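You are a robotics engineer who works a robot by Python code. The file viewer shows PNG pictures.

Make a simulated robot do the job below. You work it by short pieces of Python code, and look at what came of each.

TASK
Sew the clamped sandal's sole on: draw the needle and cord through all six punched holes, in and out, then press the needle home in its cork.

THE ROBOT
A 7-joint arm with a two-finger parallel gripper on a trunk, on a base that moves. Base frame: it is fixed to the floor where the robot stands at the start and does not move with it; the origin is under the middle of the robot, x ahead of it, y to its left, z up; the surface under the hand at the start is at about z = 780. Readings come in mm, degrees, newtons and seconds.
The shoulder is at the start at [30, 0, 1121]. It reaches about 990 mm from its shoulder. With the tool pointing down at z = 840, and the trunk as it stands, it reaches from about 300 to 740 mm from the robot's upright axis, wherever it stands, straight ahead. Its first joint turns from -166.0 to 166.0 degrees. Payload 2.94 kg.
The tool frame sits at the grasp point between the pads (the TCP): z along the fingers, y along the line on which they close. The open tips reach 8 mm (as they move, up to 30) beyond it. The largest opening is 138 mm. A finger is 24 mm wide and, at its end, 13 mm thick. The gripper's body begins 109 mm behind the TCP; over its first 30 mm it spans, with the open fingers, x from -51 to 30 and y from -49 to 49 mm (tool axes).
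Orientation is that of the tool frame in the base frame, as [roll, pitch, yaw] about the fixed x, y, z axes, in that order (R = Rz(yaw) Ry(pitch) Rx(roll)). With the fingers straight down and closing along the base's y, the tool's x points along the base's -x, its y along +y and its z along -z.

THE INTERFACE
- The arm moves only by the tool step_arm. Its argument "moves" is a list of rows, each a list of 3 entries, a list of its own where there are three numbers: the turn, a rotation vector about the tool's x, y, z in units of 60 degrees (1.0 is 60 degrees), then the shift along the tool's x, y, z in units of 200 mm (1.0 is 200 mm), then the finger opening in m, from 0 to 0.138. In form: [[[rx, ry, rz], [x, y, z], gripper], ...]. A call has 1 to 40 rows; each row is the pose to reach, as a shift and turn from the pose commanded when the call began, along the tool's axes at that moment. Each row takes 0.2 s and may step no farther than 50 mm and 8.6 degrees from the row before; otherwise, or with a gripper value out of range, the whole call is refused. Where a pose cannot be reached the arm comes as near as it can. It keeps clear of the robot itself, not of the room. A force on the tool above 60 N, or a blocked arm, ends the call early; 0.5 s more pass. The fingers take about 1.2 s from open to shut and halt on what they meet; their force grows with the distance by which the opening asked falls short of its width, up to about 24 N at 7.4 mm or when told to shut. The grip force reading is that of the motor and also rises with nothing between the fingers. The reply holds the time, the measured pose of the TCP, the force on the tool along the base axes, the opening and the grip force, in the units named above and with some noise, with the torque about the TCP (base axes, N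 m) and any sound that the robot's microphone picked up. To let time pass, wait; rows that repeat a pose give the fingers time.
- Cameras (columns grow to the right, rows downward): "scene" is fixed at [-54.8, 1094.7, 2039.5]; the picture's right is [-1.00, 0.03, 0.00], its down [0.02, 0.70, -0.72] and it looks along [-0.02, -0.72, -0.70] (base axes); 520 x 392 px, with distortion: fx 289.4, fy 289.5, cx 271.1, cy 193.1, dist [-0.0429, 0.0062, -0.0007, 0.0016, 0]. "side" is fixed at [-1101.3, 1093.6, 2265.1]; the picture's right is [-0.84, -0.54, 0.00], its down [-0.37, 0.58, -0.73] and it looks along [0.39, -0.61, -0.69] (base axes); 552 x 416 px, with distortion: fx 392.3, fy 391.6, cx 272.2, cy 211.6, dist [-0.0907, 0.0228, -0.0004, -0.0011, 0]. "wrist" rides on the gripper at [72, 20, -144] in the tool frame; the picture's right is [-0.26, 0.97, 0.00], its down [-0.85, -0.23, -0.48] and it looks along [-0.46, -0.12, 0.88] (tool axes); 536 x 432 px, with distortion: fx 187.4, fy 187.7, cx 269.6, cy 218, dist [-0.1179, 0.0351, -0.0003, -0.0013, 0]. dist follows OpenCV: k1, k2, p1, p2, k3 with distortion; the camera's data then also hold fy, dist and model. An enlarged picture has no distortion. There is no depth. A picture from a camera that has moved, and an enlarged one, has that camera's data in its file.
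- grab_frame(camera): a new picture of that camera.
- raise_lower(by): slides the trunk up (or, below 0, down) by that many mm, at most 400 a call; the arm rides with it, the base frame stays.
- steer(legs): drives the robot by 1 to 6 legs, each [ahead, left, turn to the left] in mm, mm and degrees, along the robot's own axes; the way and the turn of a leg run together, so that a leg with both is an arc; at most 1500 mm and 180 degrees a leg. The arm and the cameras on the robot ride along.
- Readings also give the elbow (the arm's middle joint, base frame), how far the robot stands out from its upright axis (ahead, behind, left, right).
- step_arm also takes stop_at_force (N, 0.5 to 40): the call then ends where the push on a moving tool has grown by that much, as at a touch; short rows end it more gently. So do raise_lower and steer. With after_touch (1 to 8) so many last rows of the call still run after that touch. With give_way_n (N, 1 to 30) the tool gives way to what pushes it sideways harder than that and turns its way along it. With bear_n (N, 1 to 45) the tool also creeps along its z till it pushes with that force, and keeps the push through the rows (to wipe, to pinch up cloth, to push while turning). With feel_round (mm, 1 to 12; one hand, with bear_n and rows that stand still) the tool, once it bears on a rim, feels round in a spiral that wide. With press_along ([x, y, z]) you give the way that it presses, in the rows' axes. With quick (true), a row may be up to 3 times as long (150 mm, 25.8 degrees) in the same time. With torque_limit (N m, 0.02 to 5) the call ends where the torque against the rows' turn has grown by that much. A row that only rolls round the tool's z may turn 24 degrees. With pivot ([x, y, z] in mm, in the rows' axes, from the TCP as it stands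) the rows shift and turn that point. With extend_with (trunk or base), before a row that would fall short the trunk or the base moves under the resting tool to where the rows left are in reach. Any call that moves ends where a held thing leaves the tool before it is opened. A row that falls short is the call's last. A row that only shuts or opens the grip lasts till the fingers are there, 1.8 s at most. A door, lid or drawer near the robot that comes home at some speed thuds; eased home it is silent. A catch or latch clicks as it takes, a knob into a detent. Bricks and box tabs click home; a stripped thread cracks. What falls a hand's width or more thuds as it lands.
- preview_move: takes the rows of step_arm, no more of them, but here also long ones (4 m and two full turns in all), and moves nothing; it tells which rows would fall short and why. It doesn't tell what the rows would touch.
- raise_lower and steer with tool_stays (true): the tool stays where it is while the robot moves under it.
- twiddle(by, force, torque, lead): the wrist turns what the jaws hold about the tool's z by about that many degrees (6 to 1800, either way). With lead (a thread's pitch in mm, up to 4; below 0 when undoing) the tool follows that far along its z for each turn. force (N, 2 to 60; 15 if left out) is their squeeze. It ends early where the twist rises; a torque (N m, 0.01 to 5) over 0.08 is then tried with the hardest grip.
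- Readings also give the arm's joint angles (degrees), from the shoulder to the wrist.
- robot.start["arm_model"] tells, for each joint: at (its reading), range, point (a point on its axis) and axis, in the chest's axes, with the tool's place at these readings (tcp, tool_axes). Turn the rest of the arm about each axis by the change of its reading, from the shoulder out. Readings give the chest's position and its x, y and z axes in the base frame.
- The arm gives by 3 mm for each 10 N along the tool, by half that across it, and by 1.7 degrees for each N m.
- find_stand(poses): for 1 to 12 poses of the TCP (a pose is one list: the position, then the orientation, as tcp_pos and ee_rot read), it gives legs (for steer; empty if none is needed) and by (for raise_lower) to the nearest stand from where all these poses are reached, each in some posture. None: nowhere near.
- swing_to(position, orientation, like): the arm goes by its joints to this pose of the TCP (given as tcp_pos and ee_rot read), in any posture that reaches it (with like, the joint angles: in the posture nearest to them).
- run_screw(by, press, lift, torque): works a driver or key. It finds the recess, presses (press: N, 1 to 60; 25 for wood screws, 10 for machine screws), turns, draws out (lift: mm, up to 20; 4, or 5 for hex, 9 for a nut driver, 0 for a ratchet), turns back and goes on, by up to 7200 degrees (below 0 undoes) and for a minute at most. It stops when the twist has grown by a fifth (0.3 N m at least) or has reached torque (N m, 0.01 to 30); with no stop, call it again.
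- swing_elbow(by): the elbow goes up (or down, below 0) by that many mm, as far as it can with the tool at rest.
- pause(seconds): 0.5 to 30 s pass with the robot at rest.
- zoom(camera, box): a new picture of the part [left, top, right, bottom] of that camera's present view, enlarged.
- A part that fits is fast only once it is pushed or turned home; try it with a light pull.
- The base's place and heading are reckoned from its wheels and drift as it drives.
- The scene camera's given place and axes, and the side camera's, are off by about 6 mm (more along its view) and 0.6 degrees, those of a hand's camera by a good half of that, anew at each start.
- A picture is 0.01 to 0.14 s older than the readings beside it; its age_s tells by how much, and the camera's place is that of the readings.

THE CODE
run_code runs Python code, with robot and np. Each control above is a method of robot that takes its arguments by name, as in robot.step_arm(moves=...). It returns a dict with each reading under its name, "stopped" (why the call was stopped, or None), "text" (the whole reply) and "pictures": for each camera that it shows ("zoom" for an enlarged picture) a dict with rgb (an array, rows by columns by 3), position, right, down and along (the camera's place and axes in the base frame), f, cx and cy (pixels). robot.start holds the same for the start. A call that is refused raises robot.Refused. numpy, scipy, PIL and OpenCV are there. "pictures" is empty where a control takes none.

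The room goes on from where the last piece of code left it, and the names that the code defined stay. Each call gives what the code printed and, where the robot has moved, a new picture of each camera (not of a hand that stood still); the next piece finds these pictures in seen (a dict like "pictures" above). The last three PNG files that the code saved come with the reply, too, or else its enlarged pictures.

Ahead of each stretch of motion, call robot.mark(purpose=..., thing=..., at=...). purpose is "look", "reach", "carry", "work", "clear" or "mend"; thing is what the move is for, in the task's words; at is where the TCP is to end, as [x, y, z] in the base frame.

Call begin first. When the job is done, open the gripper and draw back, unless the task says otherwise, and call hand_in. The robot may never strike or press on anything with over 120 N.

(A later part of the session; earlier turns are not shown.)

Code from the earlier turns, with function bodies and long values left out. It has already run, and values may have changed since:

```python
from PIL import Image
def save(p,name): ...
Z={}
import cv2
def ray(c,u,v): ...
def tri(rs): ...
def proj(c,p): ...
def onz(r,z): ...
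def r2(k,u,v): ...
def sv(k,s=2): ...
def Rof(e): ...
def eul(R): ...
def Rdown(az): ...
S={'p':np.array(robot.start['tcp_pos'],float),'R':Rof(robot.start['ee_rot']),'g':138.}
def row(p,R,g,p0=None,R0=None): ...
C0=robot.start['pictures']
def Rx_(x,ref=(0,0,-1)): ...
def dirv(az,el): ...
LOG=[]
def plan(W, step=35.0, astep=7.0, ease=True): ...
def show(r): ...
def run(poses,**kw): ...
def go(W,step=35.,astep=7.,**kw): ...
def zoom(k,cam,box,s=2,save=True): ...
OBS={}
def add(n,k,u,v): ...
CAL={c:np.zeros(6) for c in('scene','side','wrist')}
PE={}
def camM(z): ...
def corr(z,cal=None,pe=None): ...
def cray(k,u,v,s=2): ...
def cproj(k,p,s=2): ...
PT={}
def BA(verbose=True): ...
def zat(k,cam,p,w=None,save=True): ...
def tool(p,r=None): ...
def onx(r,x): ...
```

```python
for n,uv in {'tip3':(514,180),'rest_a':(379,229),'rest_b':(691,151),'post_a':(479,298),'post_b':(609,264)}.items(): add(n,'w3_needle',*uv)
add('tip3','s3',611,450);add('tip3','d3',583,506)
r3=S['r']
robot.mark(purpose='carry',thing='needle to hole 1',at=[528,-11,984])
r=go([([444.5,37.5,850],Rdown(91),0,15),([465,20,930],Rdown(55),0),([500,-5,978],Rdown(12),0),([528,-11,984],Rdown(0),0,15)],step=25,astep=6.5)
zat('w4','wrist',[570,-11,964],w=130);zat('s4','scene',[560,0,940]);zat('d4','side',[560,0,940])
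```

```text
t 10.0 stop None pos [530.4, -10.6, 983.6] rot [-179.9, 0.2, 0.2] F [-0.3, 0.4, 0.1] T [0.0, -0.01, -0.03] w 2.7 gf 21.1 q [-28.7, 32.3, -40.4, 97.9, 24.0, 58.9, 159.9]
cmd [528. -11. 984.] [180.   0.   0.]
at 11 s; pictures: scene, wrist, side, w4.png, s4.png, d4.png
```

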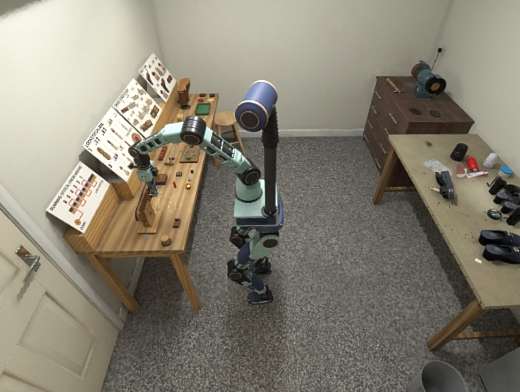

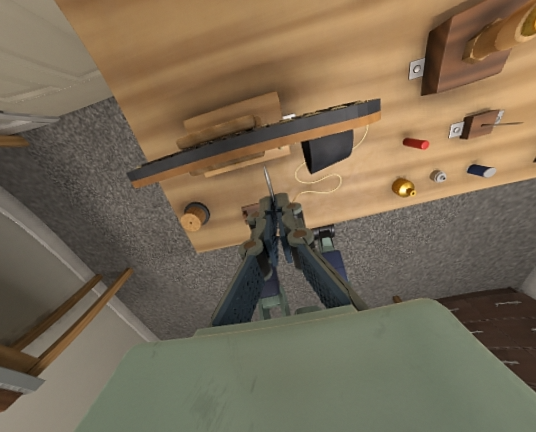

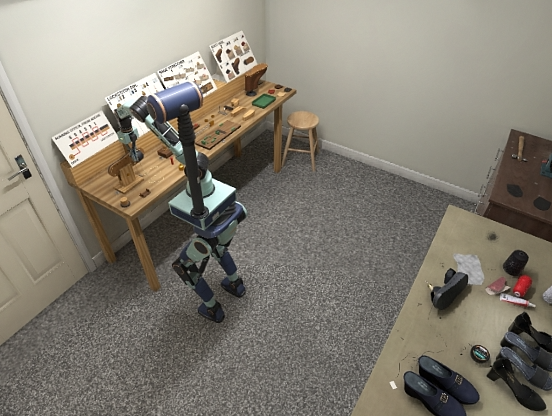

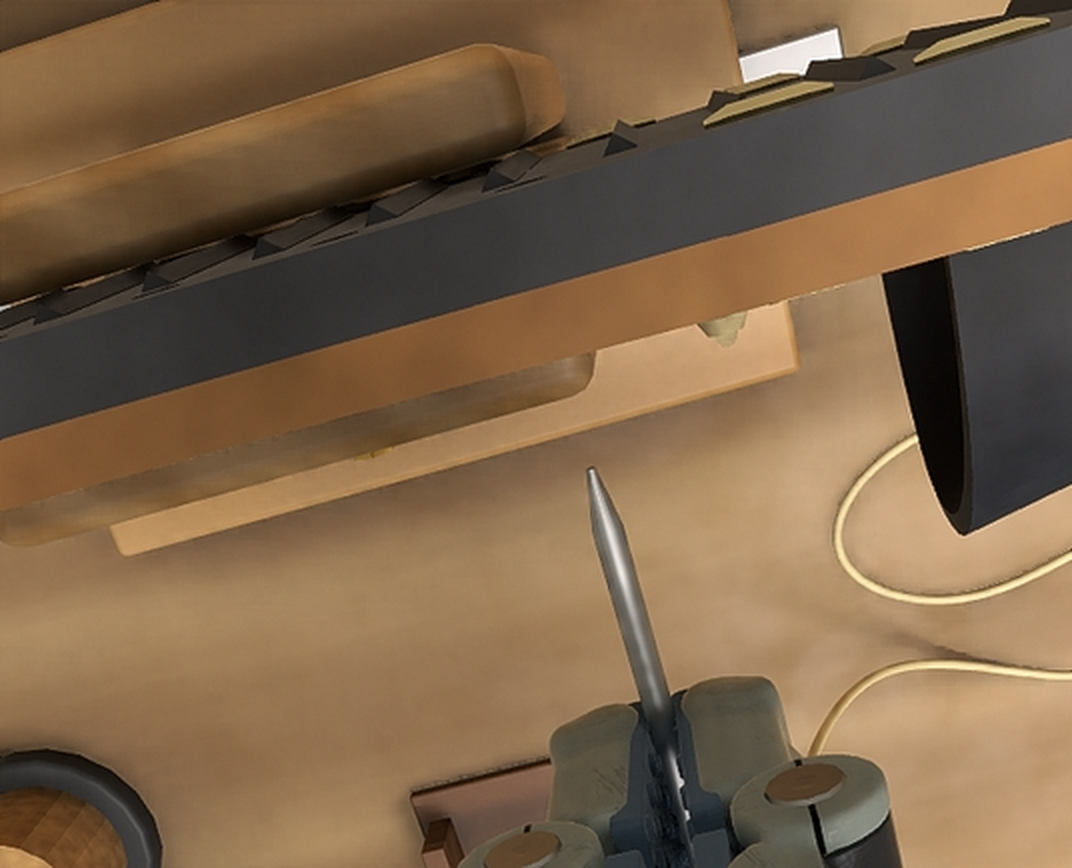

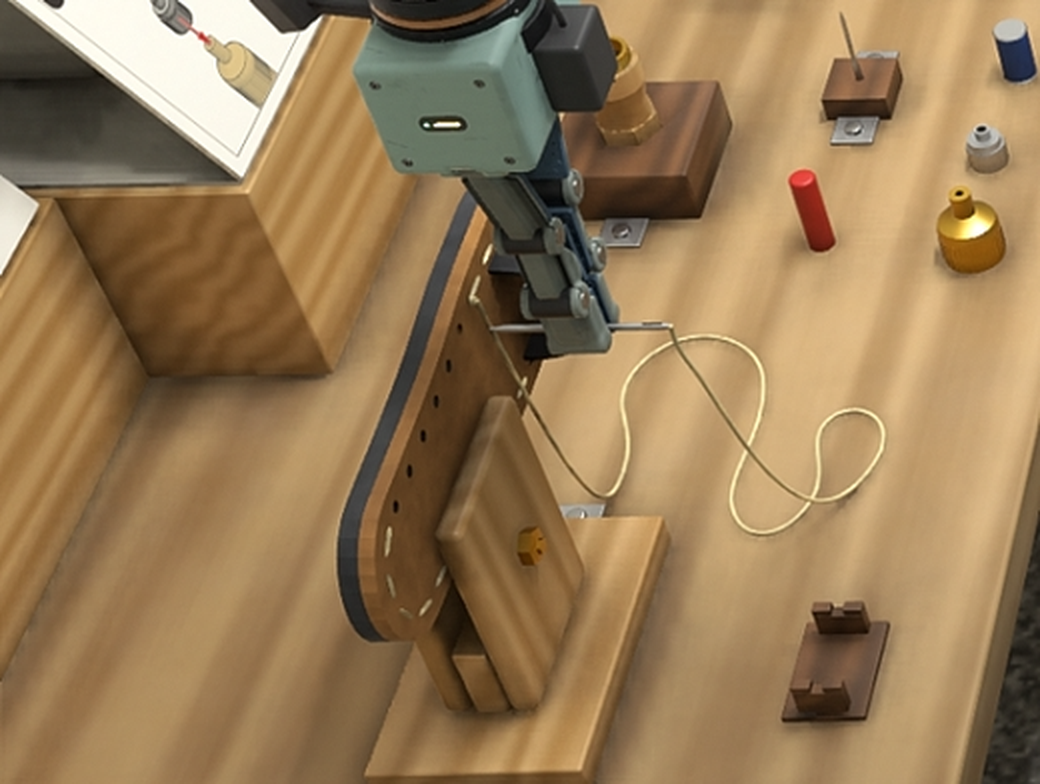

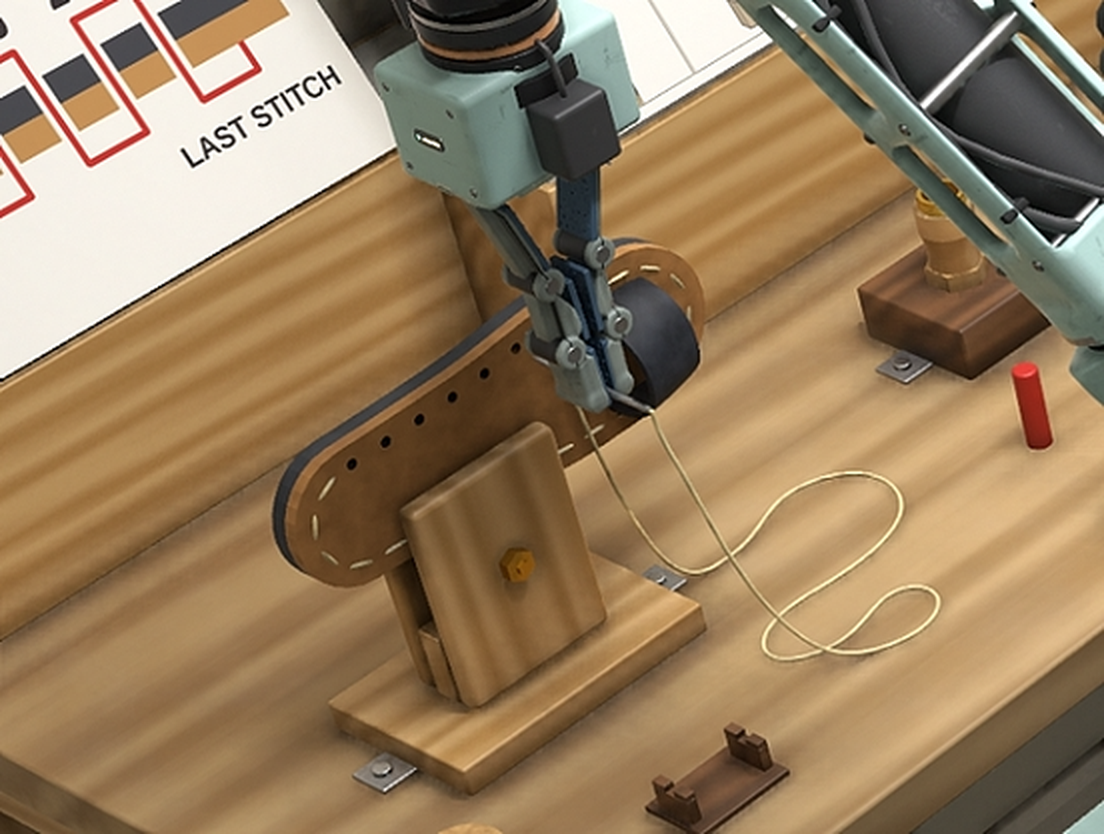

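```python
zoom('w4_r','wrist',[385,50,505,205]);zoom('w4_l','wrist',[120,140,270,260])
from PIL import ImageDraw
def crops(items,name='crop.png',r=40,out=400):
    # items: (key,u,v,[marks]) in 2x coordinates
    ims=[]
    for it in items:
        k,u,v=it[:3];z=Z[k];sc=out/(2*r)
        u0,v0=round(u)-r,round(v)-r
        A=np.array([[1/sc/2,0,(u0+.5)/2-.5],[0,1/sc/2,(v0+.5)/2-.5]])
        im=Image.fromarray(cv2.warpAffine(z['rgb'],A,(out,out),flags=cv2.INTER_CUBIC|cv2.WARP_INVERSE_MAP));d=ImageDraw.Draw(im)
        for t in range(0,2*r):
            if (u0+t)%10==0: d.line([(t*sc,0),(t*sc,6)],fill='yellow');d.text((t*sc-8,7),str(u0+t),fill='yellow')
            if (v0+t)%10==0: d.line([(0,t*sc),(6,t*sc)],fill='yellow');d.text((8,t*sc-5),str(v0+t),fill='yellow')
        for m in (it[3] if len(it)>3 else [(u,v)]):
            x,y=(m[0]-u0)*sc,(m[1]-v0)*sc;d.ellipse([x-1.5,y-1.5,x+1.5,y+1.5],fill='red')
        d.text((out-60,out-12),k,fill='white');ims.append(im)
    n=len(ims);c=min(n,3);W=Image.new('RGB',(out*c,out*((n+c-1)//c)))
    for i,im in enumerate(ims): W.paste(im,(out*(i%c),out*(i//c)))
    W.save(name)
crops([('s4',480,328,[(459.5,328),(488,328)]),('s4',670,326),('d4',652,411),('w4',591,467),('s3',611,450),('d3',583,506)])
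```

```text
at 11 s; pictures: w4_r.png, w4_l.png, crop.png
```

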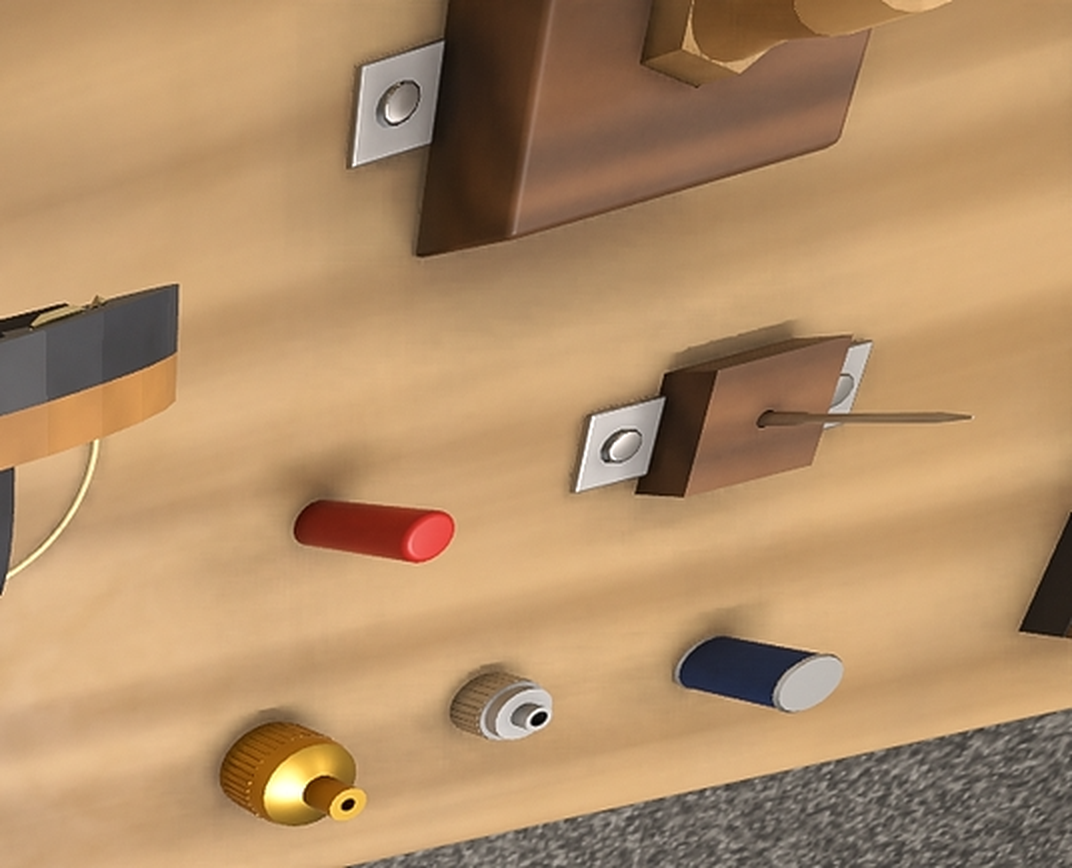

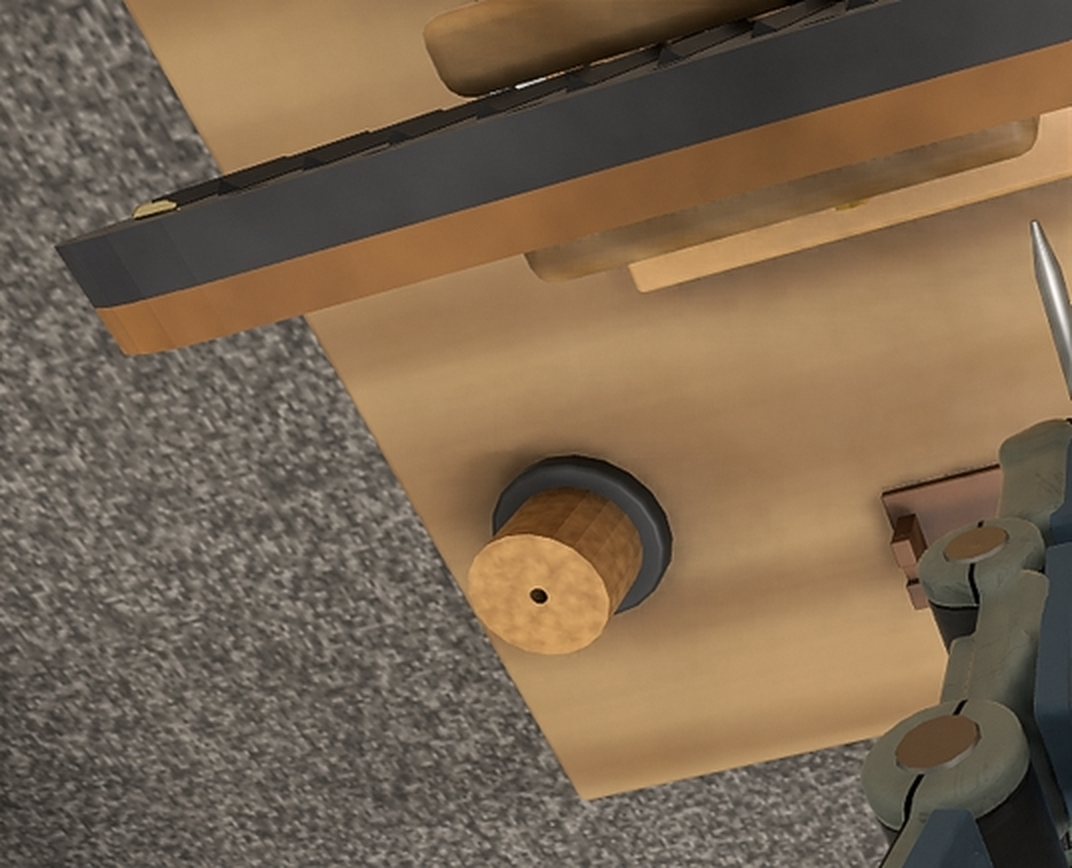

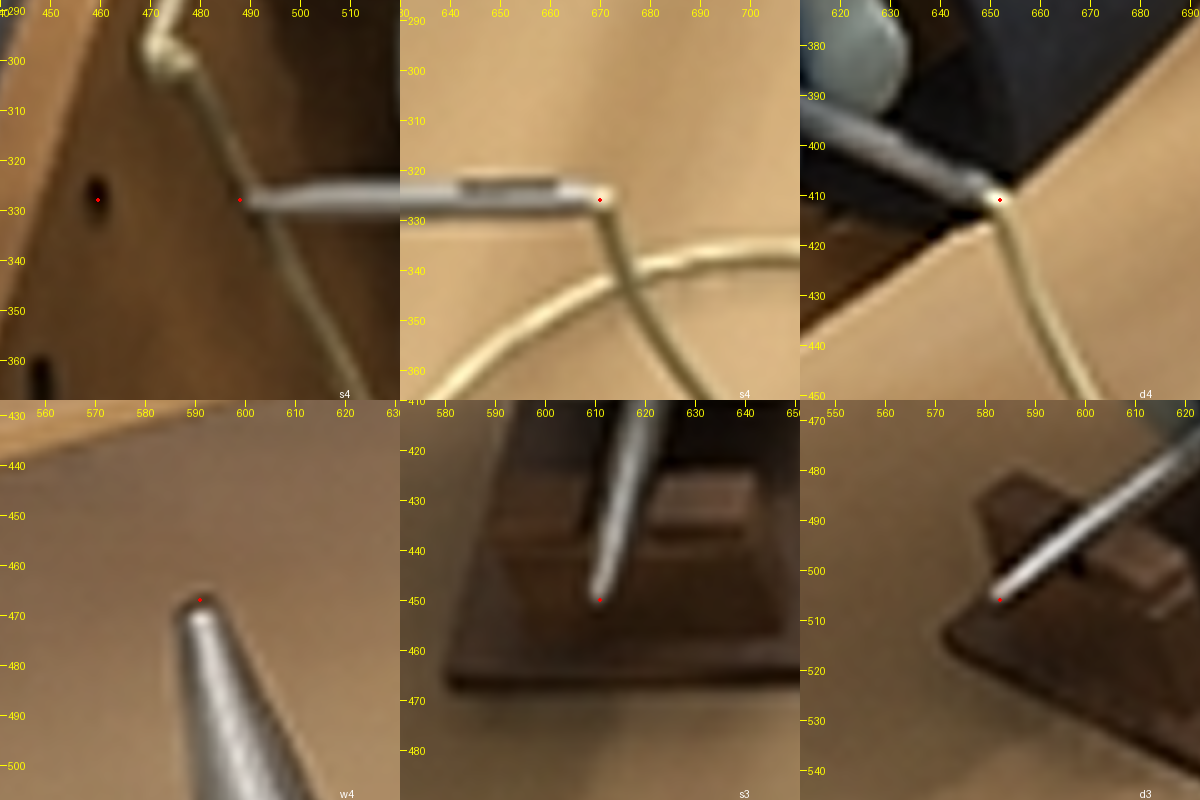

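```python
for n,l in {'boltB':[('w4_r',401,101),('s4',622,230),('d4',903,363)],'boltC':[('w4_r',624,445),('s4',853,128)],'red':[('w4_r',432,537),('s4',803,177),('d4',1025,370)],
 'brass':[('w4_r',348,805),('s4',959,193),('d3',1061,141)],'grey':[('w4_r',538,718),('s4',981,129)],'blue':[('w4_r',810,683),('s4',1011,30)],
 'cork':[('w4_l',539,596)],'rest_b':[('w4',411,794)],'tip4':[('w4',590.5,466),('s4',489,328)],'eye4':[('s4',670,325.5),('d4',652,411)],'h1':[('s4',459.3,327.8)]}.items():
    for a in l: add(n,*a)
BA(False)
def rep(ns):
    for n in ns: print(n,PT[n],'res',[round(float(np.linalg.norm(cproj(k,PT[n])-uv)),1) for k,uv in OBS[n].items()])
with np.printoptions(precision=2): print(CAL,PE)
rep(['h1','h2','h3','h4','h5','h6','knot','cork','rest_b','boltB','red','brass','tip3','tip4','eye4'])
print(tool(PT['tip4']),tool(PT['eye4']),tool(PT['tip3'],r3))
for uv in [(0,507),(596,351),(883,272),(0,438),(1071,139),(0,342),(600,157)]: print(uv,onz(cray('w4',*uv),PT['h2'][2]+11))
```

```text
{'scene': array([-1.52,  0.34, -1.78, -0.14,  0.06, -0.06]), 'side': array([ 0.31, -1.52,  6.36, -0.04,  0.1 , -0.08]), 'wrist': array([-5.85, -1.81, -2.29,  0.12, -0.05,  0.04])} {0: array([-0.1 ,  0.05, -0.07, -0.02, -0.02, -0.04]), 1: array([ 0.34, -0.3 ,  0.02,  0.03,  0.01,  0.06]), 2: array([-0.  ,  0.64, -0.12, -0.03,  0.04, -0.03]), 3: array([-0.29, -0.28,  0.02,  0.03, -0.03, -0.  ]), 4: array([-0.  , -0.  ,  0.13,  0.01, -0.01,  0.01])}
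h1 [585.1 -11.3 963.6] res [0.4, 0.9, 0.3, 0.5, 0.9]
h2 [585.3   9.3 960.7] res [0.6, 0.5, 0.1, 0.3]
h3 [585.3  30.1 959.1] res [0.4, 0.8, 0.1, 0.4]
h4 [585.3  50.9 958.5] res [0.3, 0.3, 0.2, 0.3]
h5 [585.7  71.5 957.7] res [0.9, 0.5, 0.4]
h6 [585.4  92.5 957.9] res [0.4, 0.1, 0.1]
knot [583.4 -28.3 965.4] res [1.2, 0.7, 0.5, 1.1]
cork [474.7 169.3 820.8] res [1.5, 0.7, 1.6, 0.8, 0.5, 0.4, 1.9]
rest_b [464.4  74.1 782.2] res [0.6, 2.6, 0.8, 0.7, 2.1]
boltB [ 623.9 -268.6  785.7] res [0.5, 0.5, 0.5]
red [ 513.7 -260.5  829.3] res [0.3, 0.3, 1.0]
brass [ 428.8 -249.8  825. ] res [0.4, 1.1, 1.3]
tip3 [444.2  80.3 802.3] res [0.3, 0.2, 1.1]
tip4 [571.7 -10.4 964.3] res [0.1, 0.5]
eye4 [490.3 -10.9 963.3] res [0.2, 0.2]
[41.4 -0.1 19.2] [-40.1   0.2  20.5] [43.   1.  21.1]
(0, 507) [585.5  50.9 971.7]
(596, 351) [584.2 -14.7 971.7]
(883, 272) [584.  -44.1 971.7]
(0, 438) [592.1  47.6 971.7]
(1071, 139) [590.9 -63.5 971.7]
(0, 342) [600.7  43.2 971.7]
(600, 157) [601.1 -19.9 971.7]
at 11 s; pictures: none, as the robot has not moved
```

```python
MC=np.array([[-1,0,0],[0,1,0],[0,0,-1.]])@camM(C0['wrist']);OC=np.array([72.,20,-144])
def tcpc(c):
    R=camM(c)@MC.T;return c['position']-R@OC,R
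for k in ['w1_f','w2_needle','w3_needle','w4']:
    p,R=tcpc(Z[k]);L=LOG[Z[k]['pose']-1];print(k,p,eul(R),'cmd',L[0],eul(L[1]),L[2]['tcp_pos'])
def toolc(P,k):
    p,R=tcpc(Z[k]);return (np.array(P)-p)@R
print(toolc(PT['tip3'],'w3_needle'),toolc(PT['tip4'],'w4'))
p=S['p']+[0,-0.9,-0.8]
robot.mark(purpose='work',thing='needle into hole 1',at=(p+[42,0,0]).tolist())
r=go([(p+[10,0,0],None,0,5),(p+[22,0,0],None,0,2),(p+[42,0,0],None,0,4)],stop_at_force=8)
zat('w5','wrist',[590,-11,964],w=130);zat('s5','scene',[560,0,940]);zat('d5','side',[560,0,940])
```

```text
w1_f [447.7  36.5 959.9] [-179.9    0.3   89.9] cmd [447.  36. 960.] [180.   0.  90.] [448.1, 35.6, 960.5]
w2_needle [441.8  39.7 844.6] [-179.7   -0.    90.7] cmd [443.  38. 846.] [180.   0.  91.] [441.8, 38.1, 845.0]
w3_needle [445.   38.8 823.3] [180.    0.1  91.4] cmd [444.5  37.5 821.5] [-180.     0.    91.2] [444.2, 37.2, 823.4]
w4 [530.   -9.8 983. ] [-180.     0.1    0.1] cmd [528. -11. 984.] [180.   0.   0.] [530.4, -10.6, 983.6]
[41.5  0.2 21. ] [41.7  0.7 18.6]
t 13.7 stop None pos [571.9, -11.3, 982.3] rot [-179.9, 0.2, 0.3] F [0.0, -0.2, 0.4] T [0.0, 0.01, 0.01] w 2.7 gf 21.3 q [-25.0, 38.2, -38.8, 88.2, 25.9, 62.9, 160.0]
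cmd [570.  -11.9 983.2] [180.   0.   0.]
at 14 s; pictures: scene, wrist, side, w5.png, s5.png, d5.png
```

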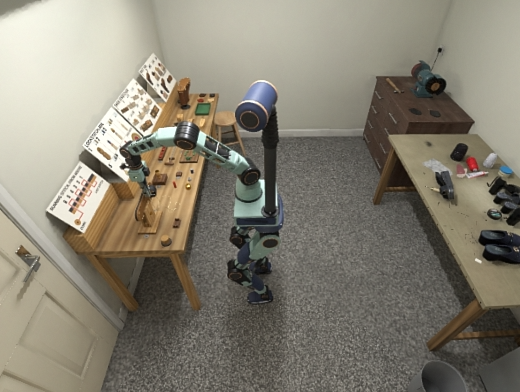

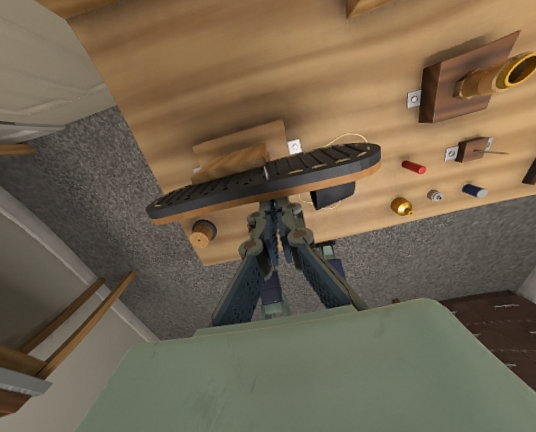

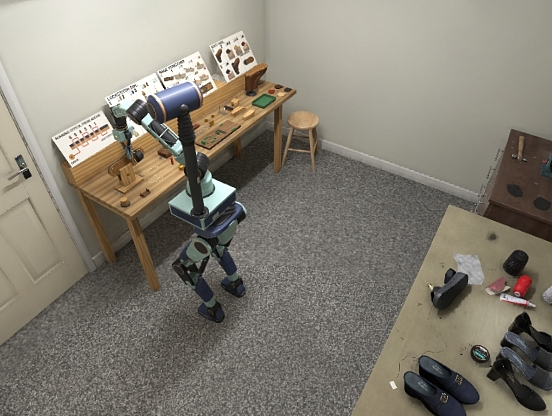

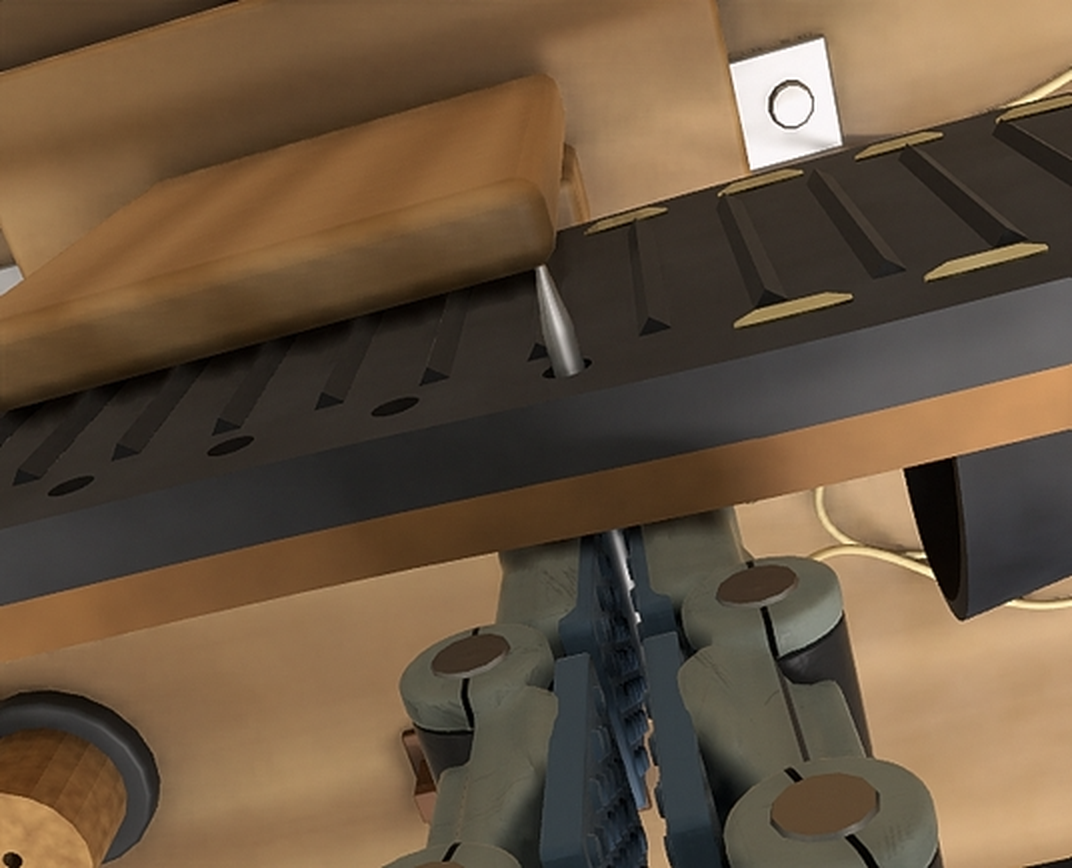

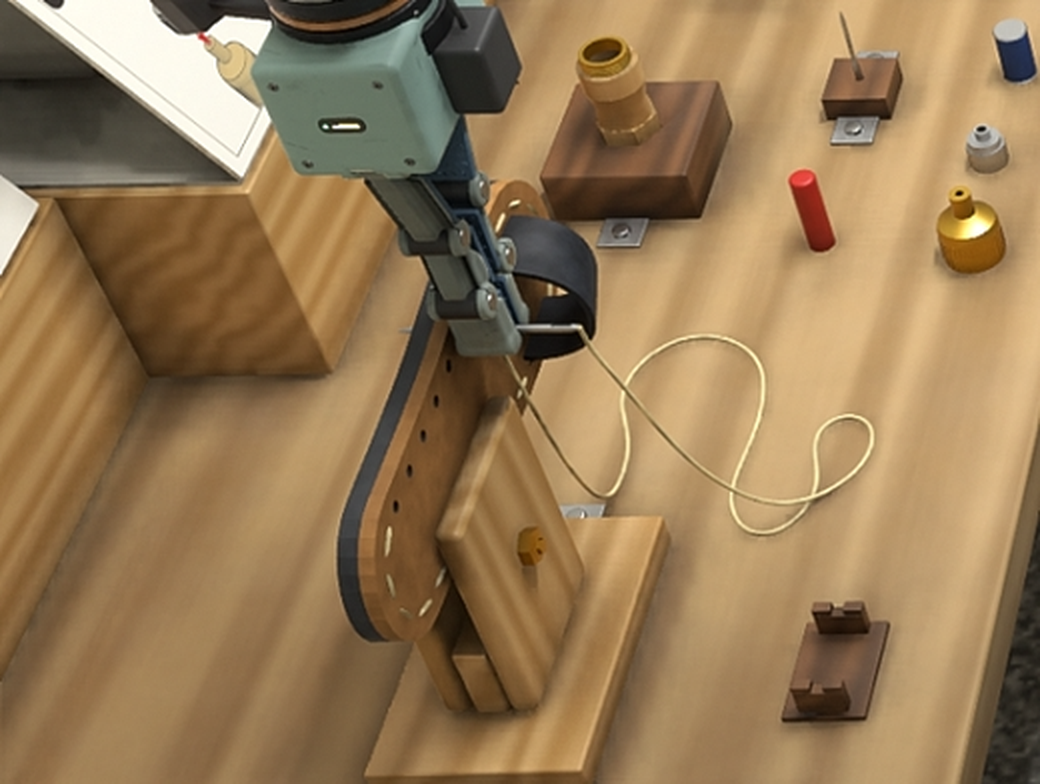

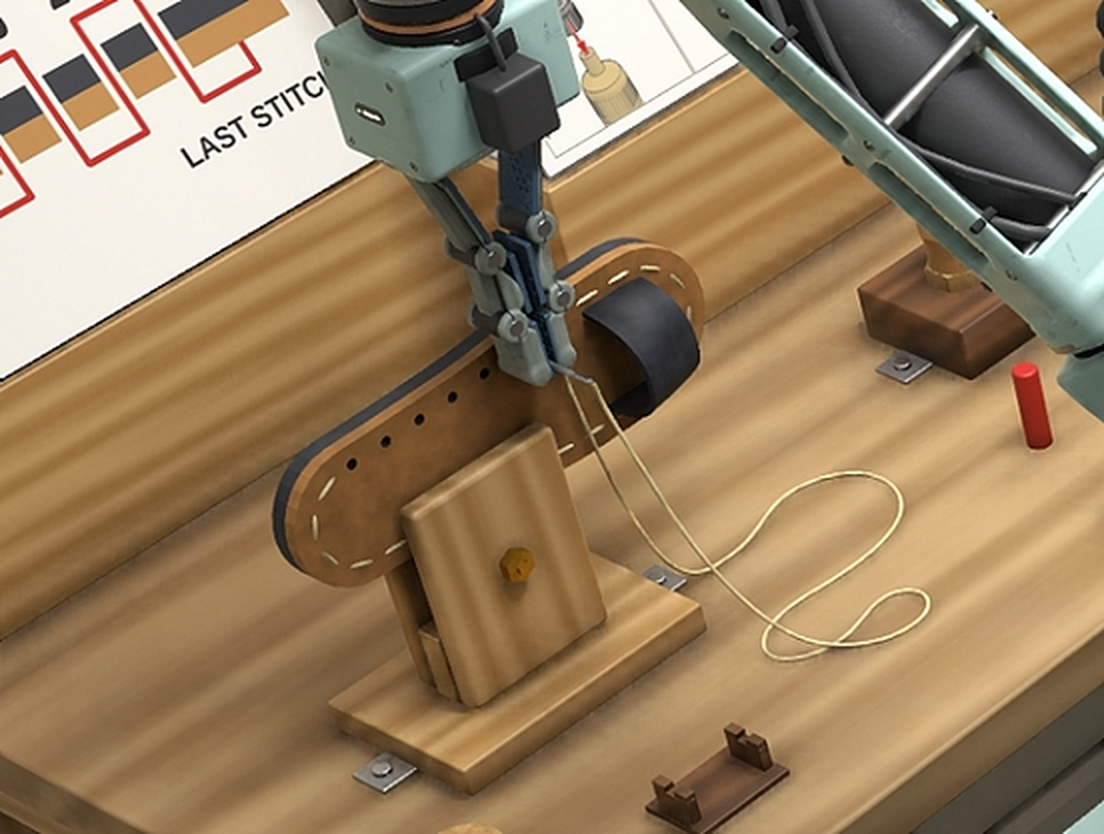

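```python
p=S['p'].copy()
robot.mark(purpose='reach',thing='eye end of the needle',at=(p+[-38,0,0]).tolist())
r=go([(p,None,9)])
zat('w6','wrist',[590,-11,964],w=130);zat('s6','scene',[560,0,940]);zat('d6','side',[560,0,940],save=False)
crops([('s5',405,331),('s5',578,328),('d5',590,382),('s6',405,331),('s6',578,328),('d6',590,382)])
```

```text
t 14.6 stop None pos [570.8, -12.3, 983.0] rot [-179.8, 0.0, 0.3] F [-0.2, 1.0, -0.1] T [0.04, -0.01, -0.02] w 7.6 gf 0.0 q [-25.0, 38.1, -38.8, 88.2, 26.0, 62.9, 159.9]
cmd [570.  -11.9 983.2] [180.   0.   0.]
at 15 s; pictures: scene, wrist, side, w6.png, s6.png, crop.png
```

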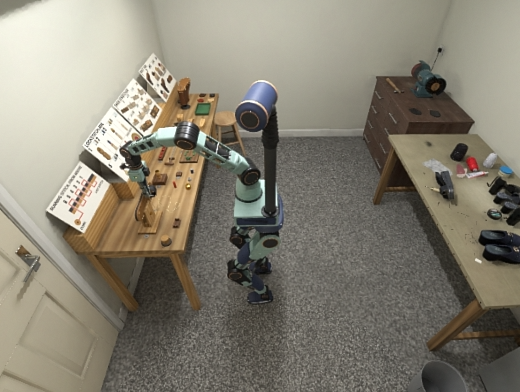

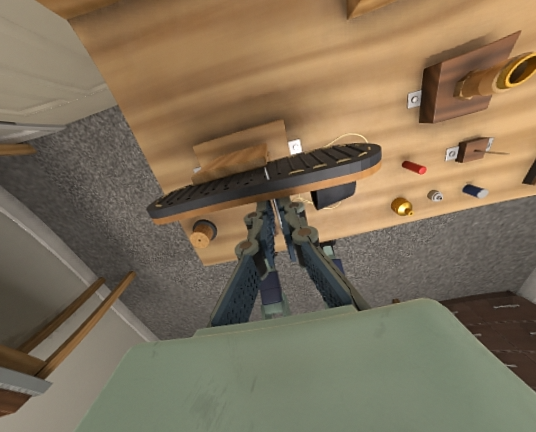

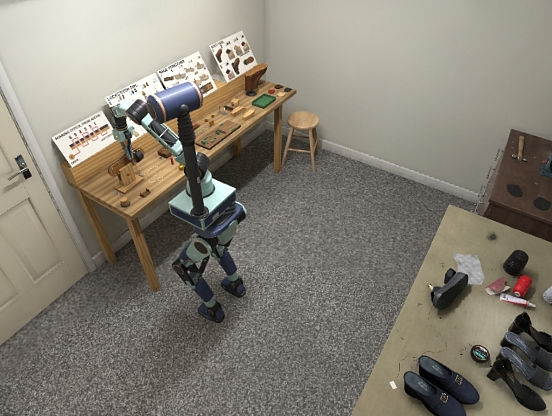

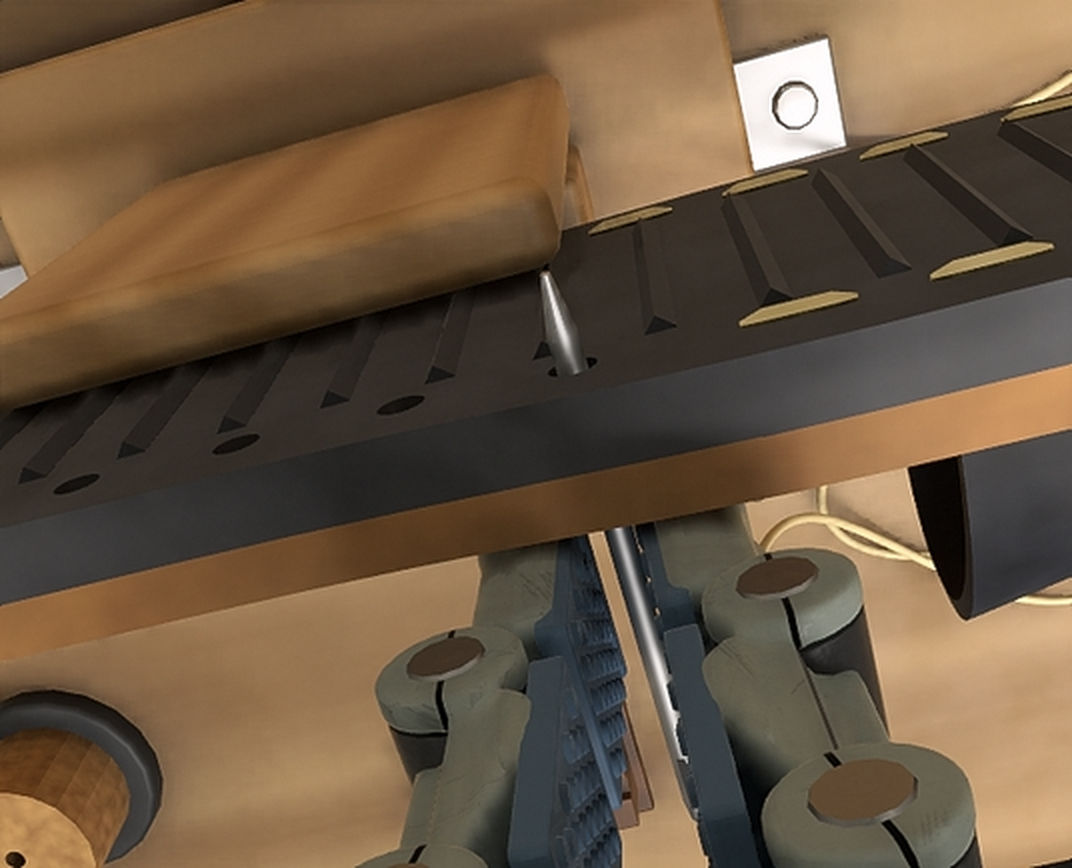

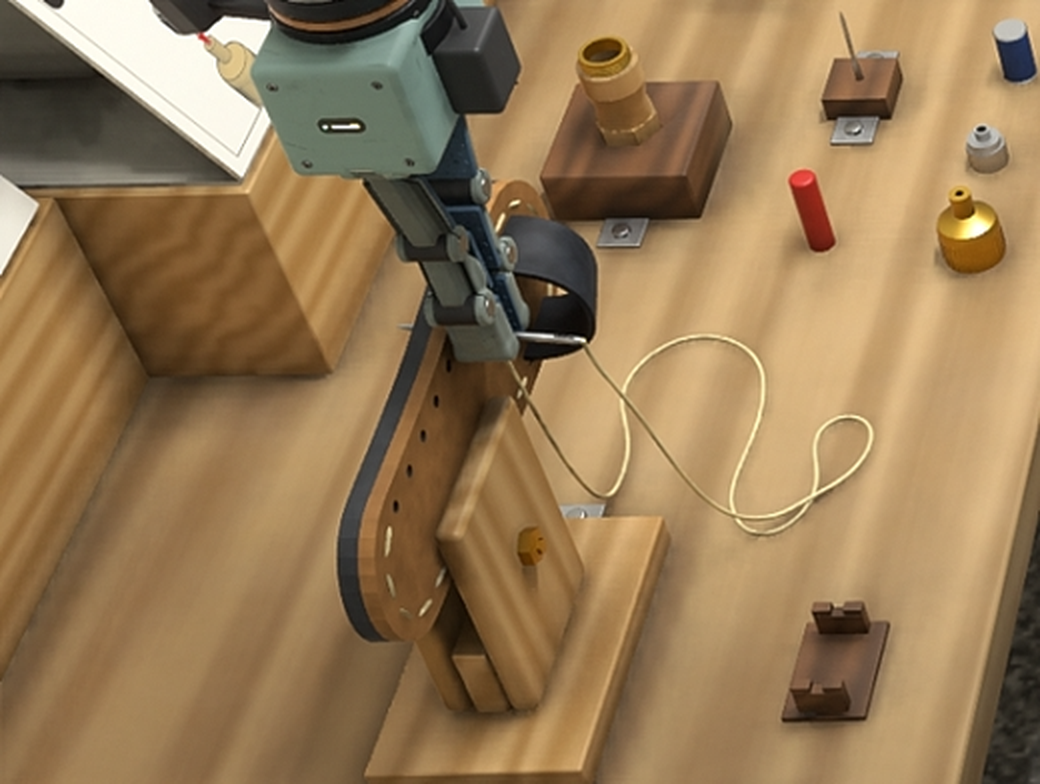

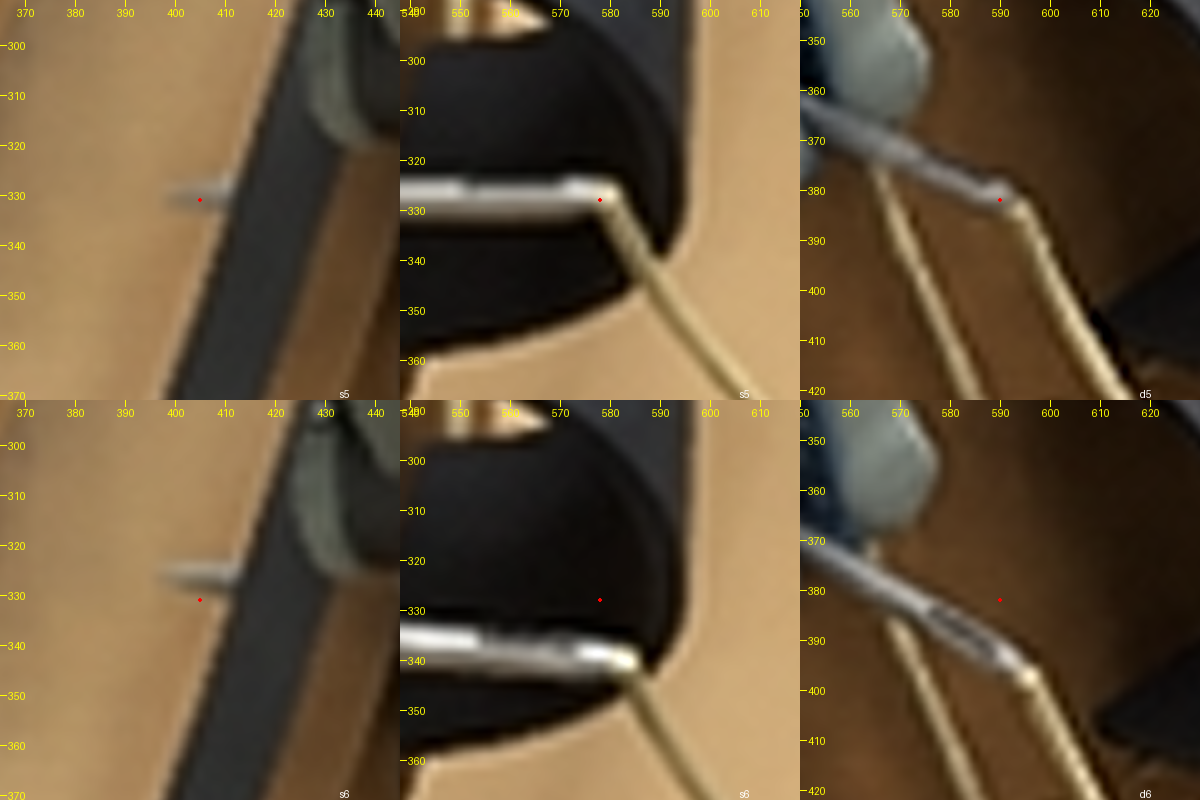

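```python
for n,l in {'eye5':[('s5',580,327),('d5',593.5,383)],'eye6':[('s6',583,340),('d6',595.5,397)],'tip5':[('s5',398,330.5),('w5',541,265)],'tip6':[('s6',397,325.7),('w6',545,271)],
 'boltR':[('w5',791,104),('w6',795,105)],'cork':[('w5',13,860),('w6',16,859)],'b1':[('w5',567,369),('w6',573,367)],'b2':[('w5',395,406),('w6',401,405)],'b3':[('w5',230,446),('w6',236,444)],'b4':[('w5',70,486),('w6',76,484)]}.items():
    if n[0]=='b' and n[1] in '1234': print(n,[onx(cray(*a),601.2) for a in l],[onz(cray(*a),PT['h'+n[1]][2]) for a in l]);continue
    for a in l: add(n,*a)
BA(False);rep(['h1','h2','eye5','eye6','tip5','tip6','boltR','cork'])
d=PT['tip6']-PT['eye6'];print(np.degrees(np.arctan2(d[2],d[0])),np.degrees(np.arctan2(d[1],d[0])),np.linalg.norm(d))
print(tcpc(Z['w5'])[0],tcpc(Z['w6'])[0])
with np.printoptions(precision=2): print(PE)
```

```text
b1 [array([601.2, -11.4, 961.6]), array([601.2, -11.5, 961.5])] [array([601.8, -11.6, 963.6]), array([601.8, -11.6, 963.6])]
b2 [array([601.2,   9.5, 958.4]), array([601.2,   9.4, 958.8])] [array([601.8,   9. , 960.7]), array([601.7,   9. , 960.7])]
b3 [array([601.2,  30.4, 957.1]), array([601.2,  30.3, 957.2])] [array([601.8,  29.8, 959.1]), array([601.7,  29.7, 959.1])]
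b4 [array([601.2,  51.4, 956.3]), array([601.2,  51.3, 956.5])] [array([601.8,  50.4, 958.5]), array([601.8,  50.4, 958.5])]
h1 [585.1 -11.4 963.6] res [0.4, 0.9, 0.3, 0.5, 1.0]
h2 [585.3   9.3 960.7] res [0.6, 0.4, 0.2, 0.3]
eye5 [531.1 -11.5 963.2] res [0.6, 0.6]
eye6 [531.9 -10.9 955.2] res [0.2, 0.2]
tip5 [613.3 -11.7 962.8] res [0.3, 0.1]
tip6 [613.2 -11.6 965.7] res [0.6, 0.2]
boltR [594.3 -57.4 785.2] res [0.4, 1.2, 0.5, 0.4]
cork [474.7 169.2 820.5] res [1.3, 0.9, 1.2, 0.9, 0.5, 0.7, 2.5, 0.7, 0.9]
7.382917493564745 -0.4584532608685921 81.99726010197271
[572.  -11.3 982. ] [572.1 -10.7 982.2]
{0: array([-0.06,  0.01, -0.04,  0.  , -0.01, -0.04]), 1: array([ 0.35, -0.35,  0.1 ,  0.03,  0.02,  0.05]), 2: array([-0.02,  0.63, -0.03, -0.04,  0.04, -0.03]), 3: array([-0.31, -0.26,  0.03,  0.02, -0.03, -0.  ]), 4: array([ 0.03, -0.08,  0.13,  0.03,  0.01,  0.02]), 5: array([-0.04,  0.06, -0.09, -0.02, -0.02,  0.01]), 6: array([-0.02,  0.09, -0.12, -0.02, -0.03, -0.  ])}
at 15 s; pictures: none, as the robot has not moved
```

```python
D=20.1
OFF={0:np.array([2.0,0.4,0.])}
def gp(G,az,el,g,st=None,off=None):
    R=Rx_(dirv(az,el)); off=OFF[0 if abs(az)<90 else 180] if off is None else off
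    w=(np.array(G,float)-off-D*R[:,2],R,g)
    return w+(st,) if st else w
HC={i:np.array([593.5,PT['h%d'%i][1]-0.1,PT['h%d'%i][2]-0.2]) for i in range(1,7)}
H=HC[1]
G=PT['eye6']-2.5*dirv(0,7.4)
robot.mark(purpose='reach',thing='eye end of the needle',at=gp(G,0,7.4,9)[0].tolist())
r=go([gp(G,-0.3,7.4,9,12),gp(G,-0.3,7.4,0)])
zat('s7','scene',[560,0,940]);zat('w7','wrist',[560,-11,964],w=130)
```

```text
t 16.5 stop None pos [525.6, -11.8, 975.5] rot [-179.9, -7.6, -0.2] F [0.6, 0.0, 0.1] T [-0.02, 0.01, 0.0] w 3.1 gf 20.8 q [-31.0, 27.7, -40.7, 107.1, 25.7, 46.4, 157.9]
cmd [524.8 -11.3 974.8] [180.   -7.4  -0.3]
at 17 s; pictures: scene, wrist, side, s7.png, w7.png
```

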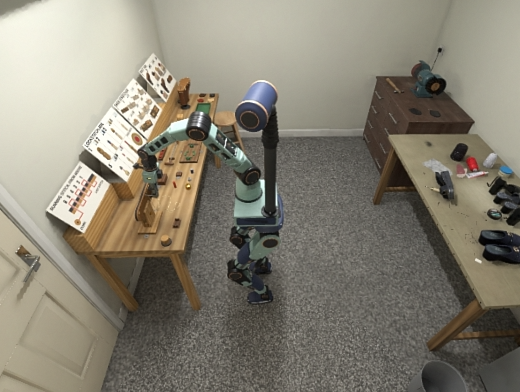

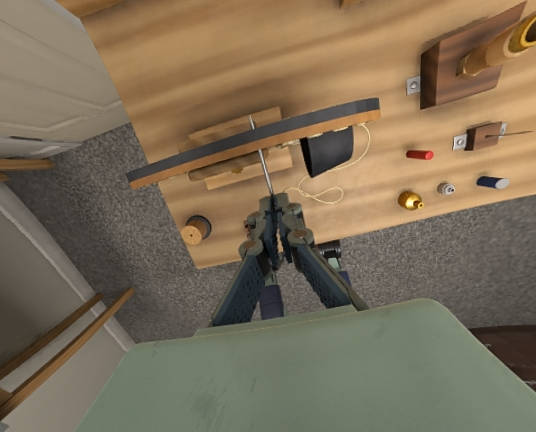

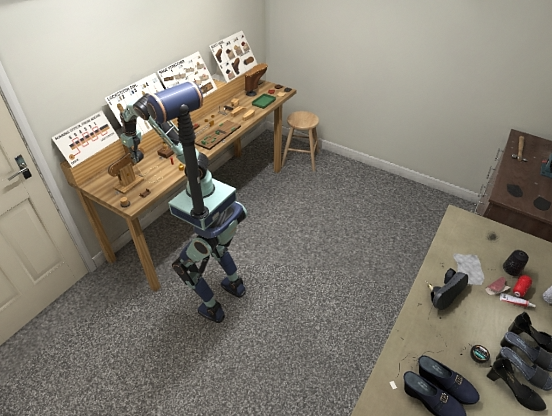

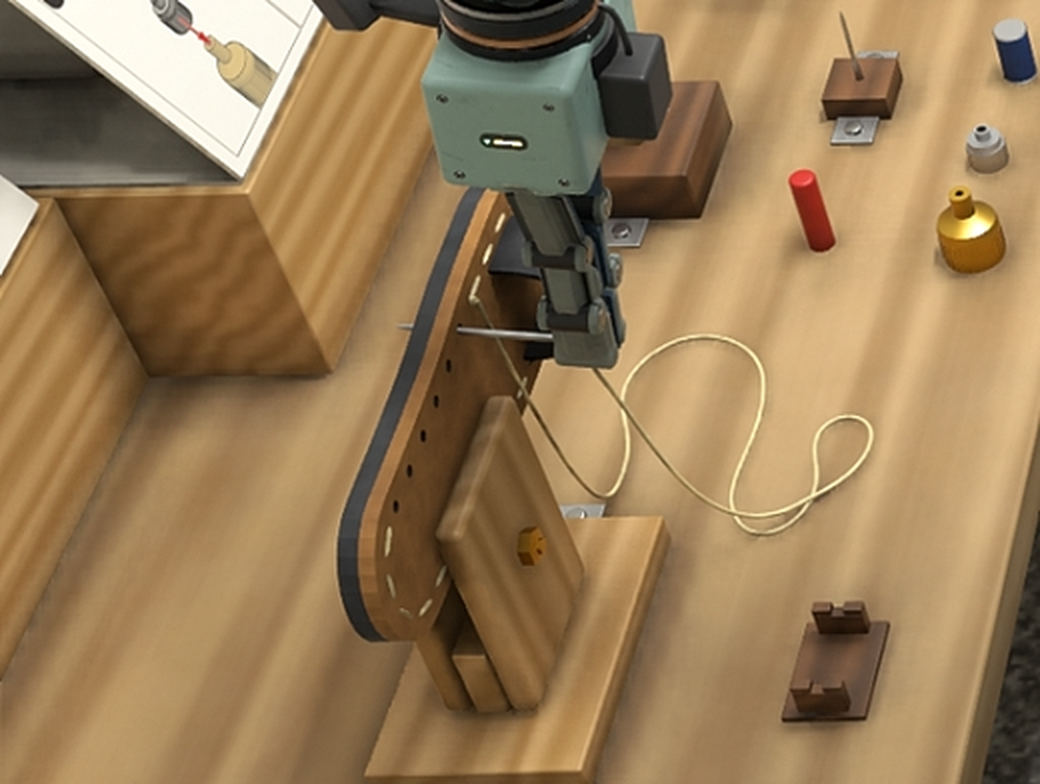

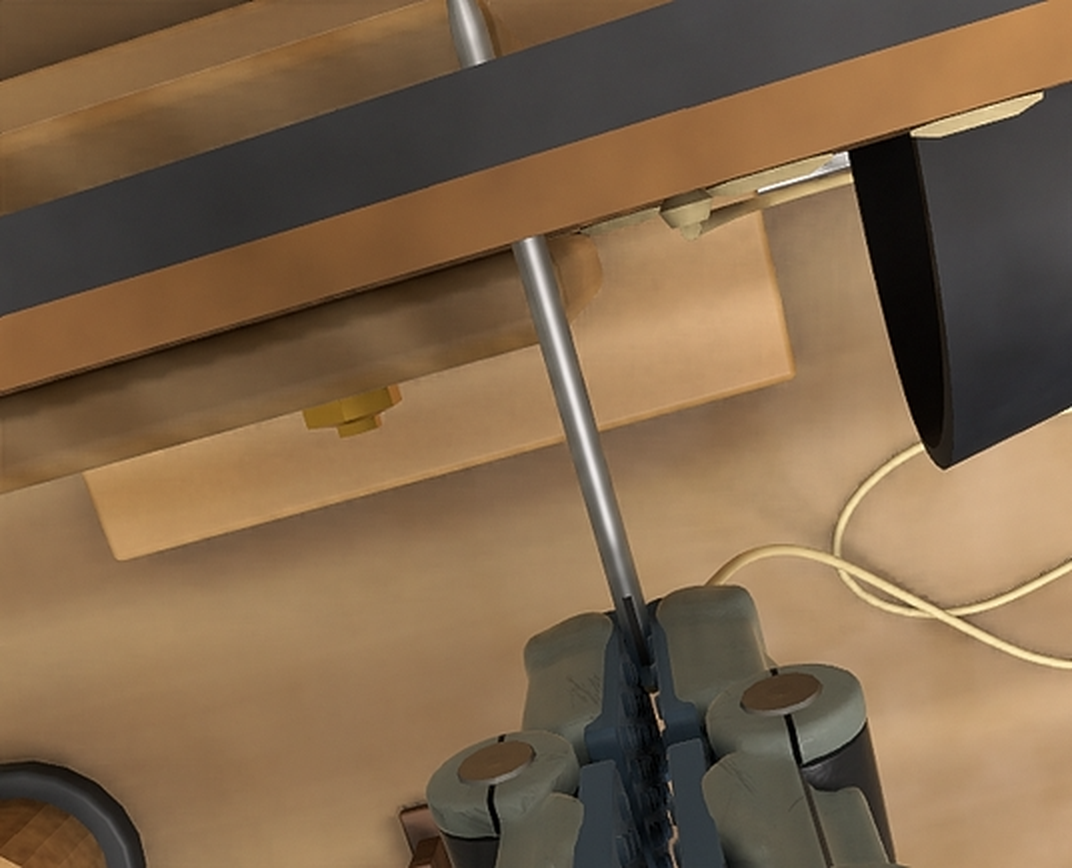

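```python
print(tcpc(Z['w7'])[0]-S['p'])
W=[gp(H-52*dirv(0,2.5),-0.3,2.5,0,4),gp(H-40*dirv(0,0),-0.3,0,0,4),gp(H-21.4*dirv(0,0),-0.3,0,0,4)]
robot.mark(purpose='work',thing='needle through hole 1',at=W[-1][0].tolist())
r=go(W,stop_at_force=8)
zat('s8','scene',[600,0,940]);zat('w8','wrist',[615,-11,964],w=130)
print(tcpc(Z['w8'])[0]-S['p'])
```

```text
[ 2.3  2.1 -1.2]
t 19.6 stop None pos [570.8, -12.5, 982.5] rot [-179.8, 0.0, -0.1] F [-0.1, -0.5, -0.3] T [0.02, 0.0, -0.01] w 3.1 gf 21.1 q [-25.0, 38.2, -39.0, 88.1, 26.1, 63.0, 160.2]
cmd [570.1 -11.9 983.5] [180.    0.   -0.3]
[2.6 1.7 0.9]
at 20 s; pictures: scene, wrist, side, s8.png, w8.png
```

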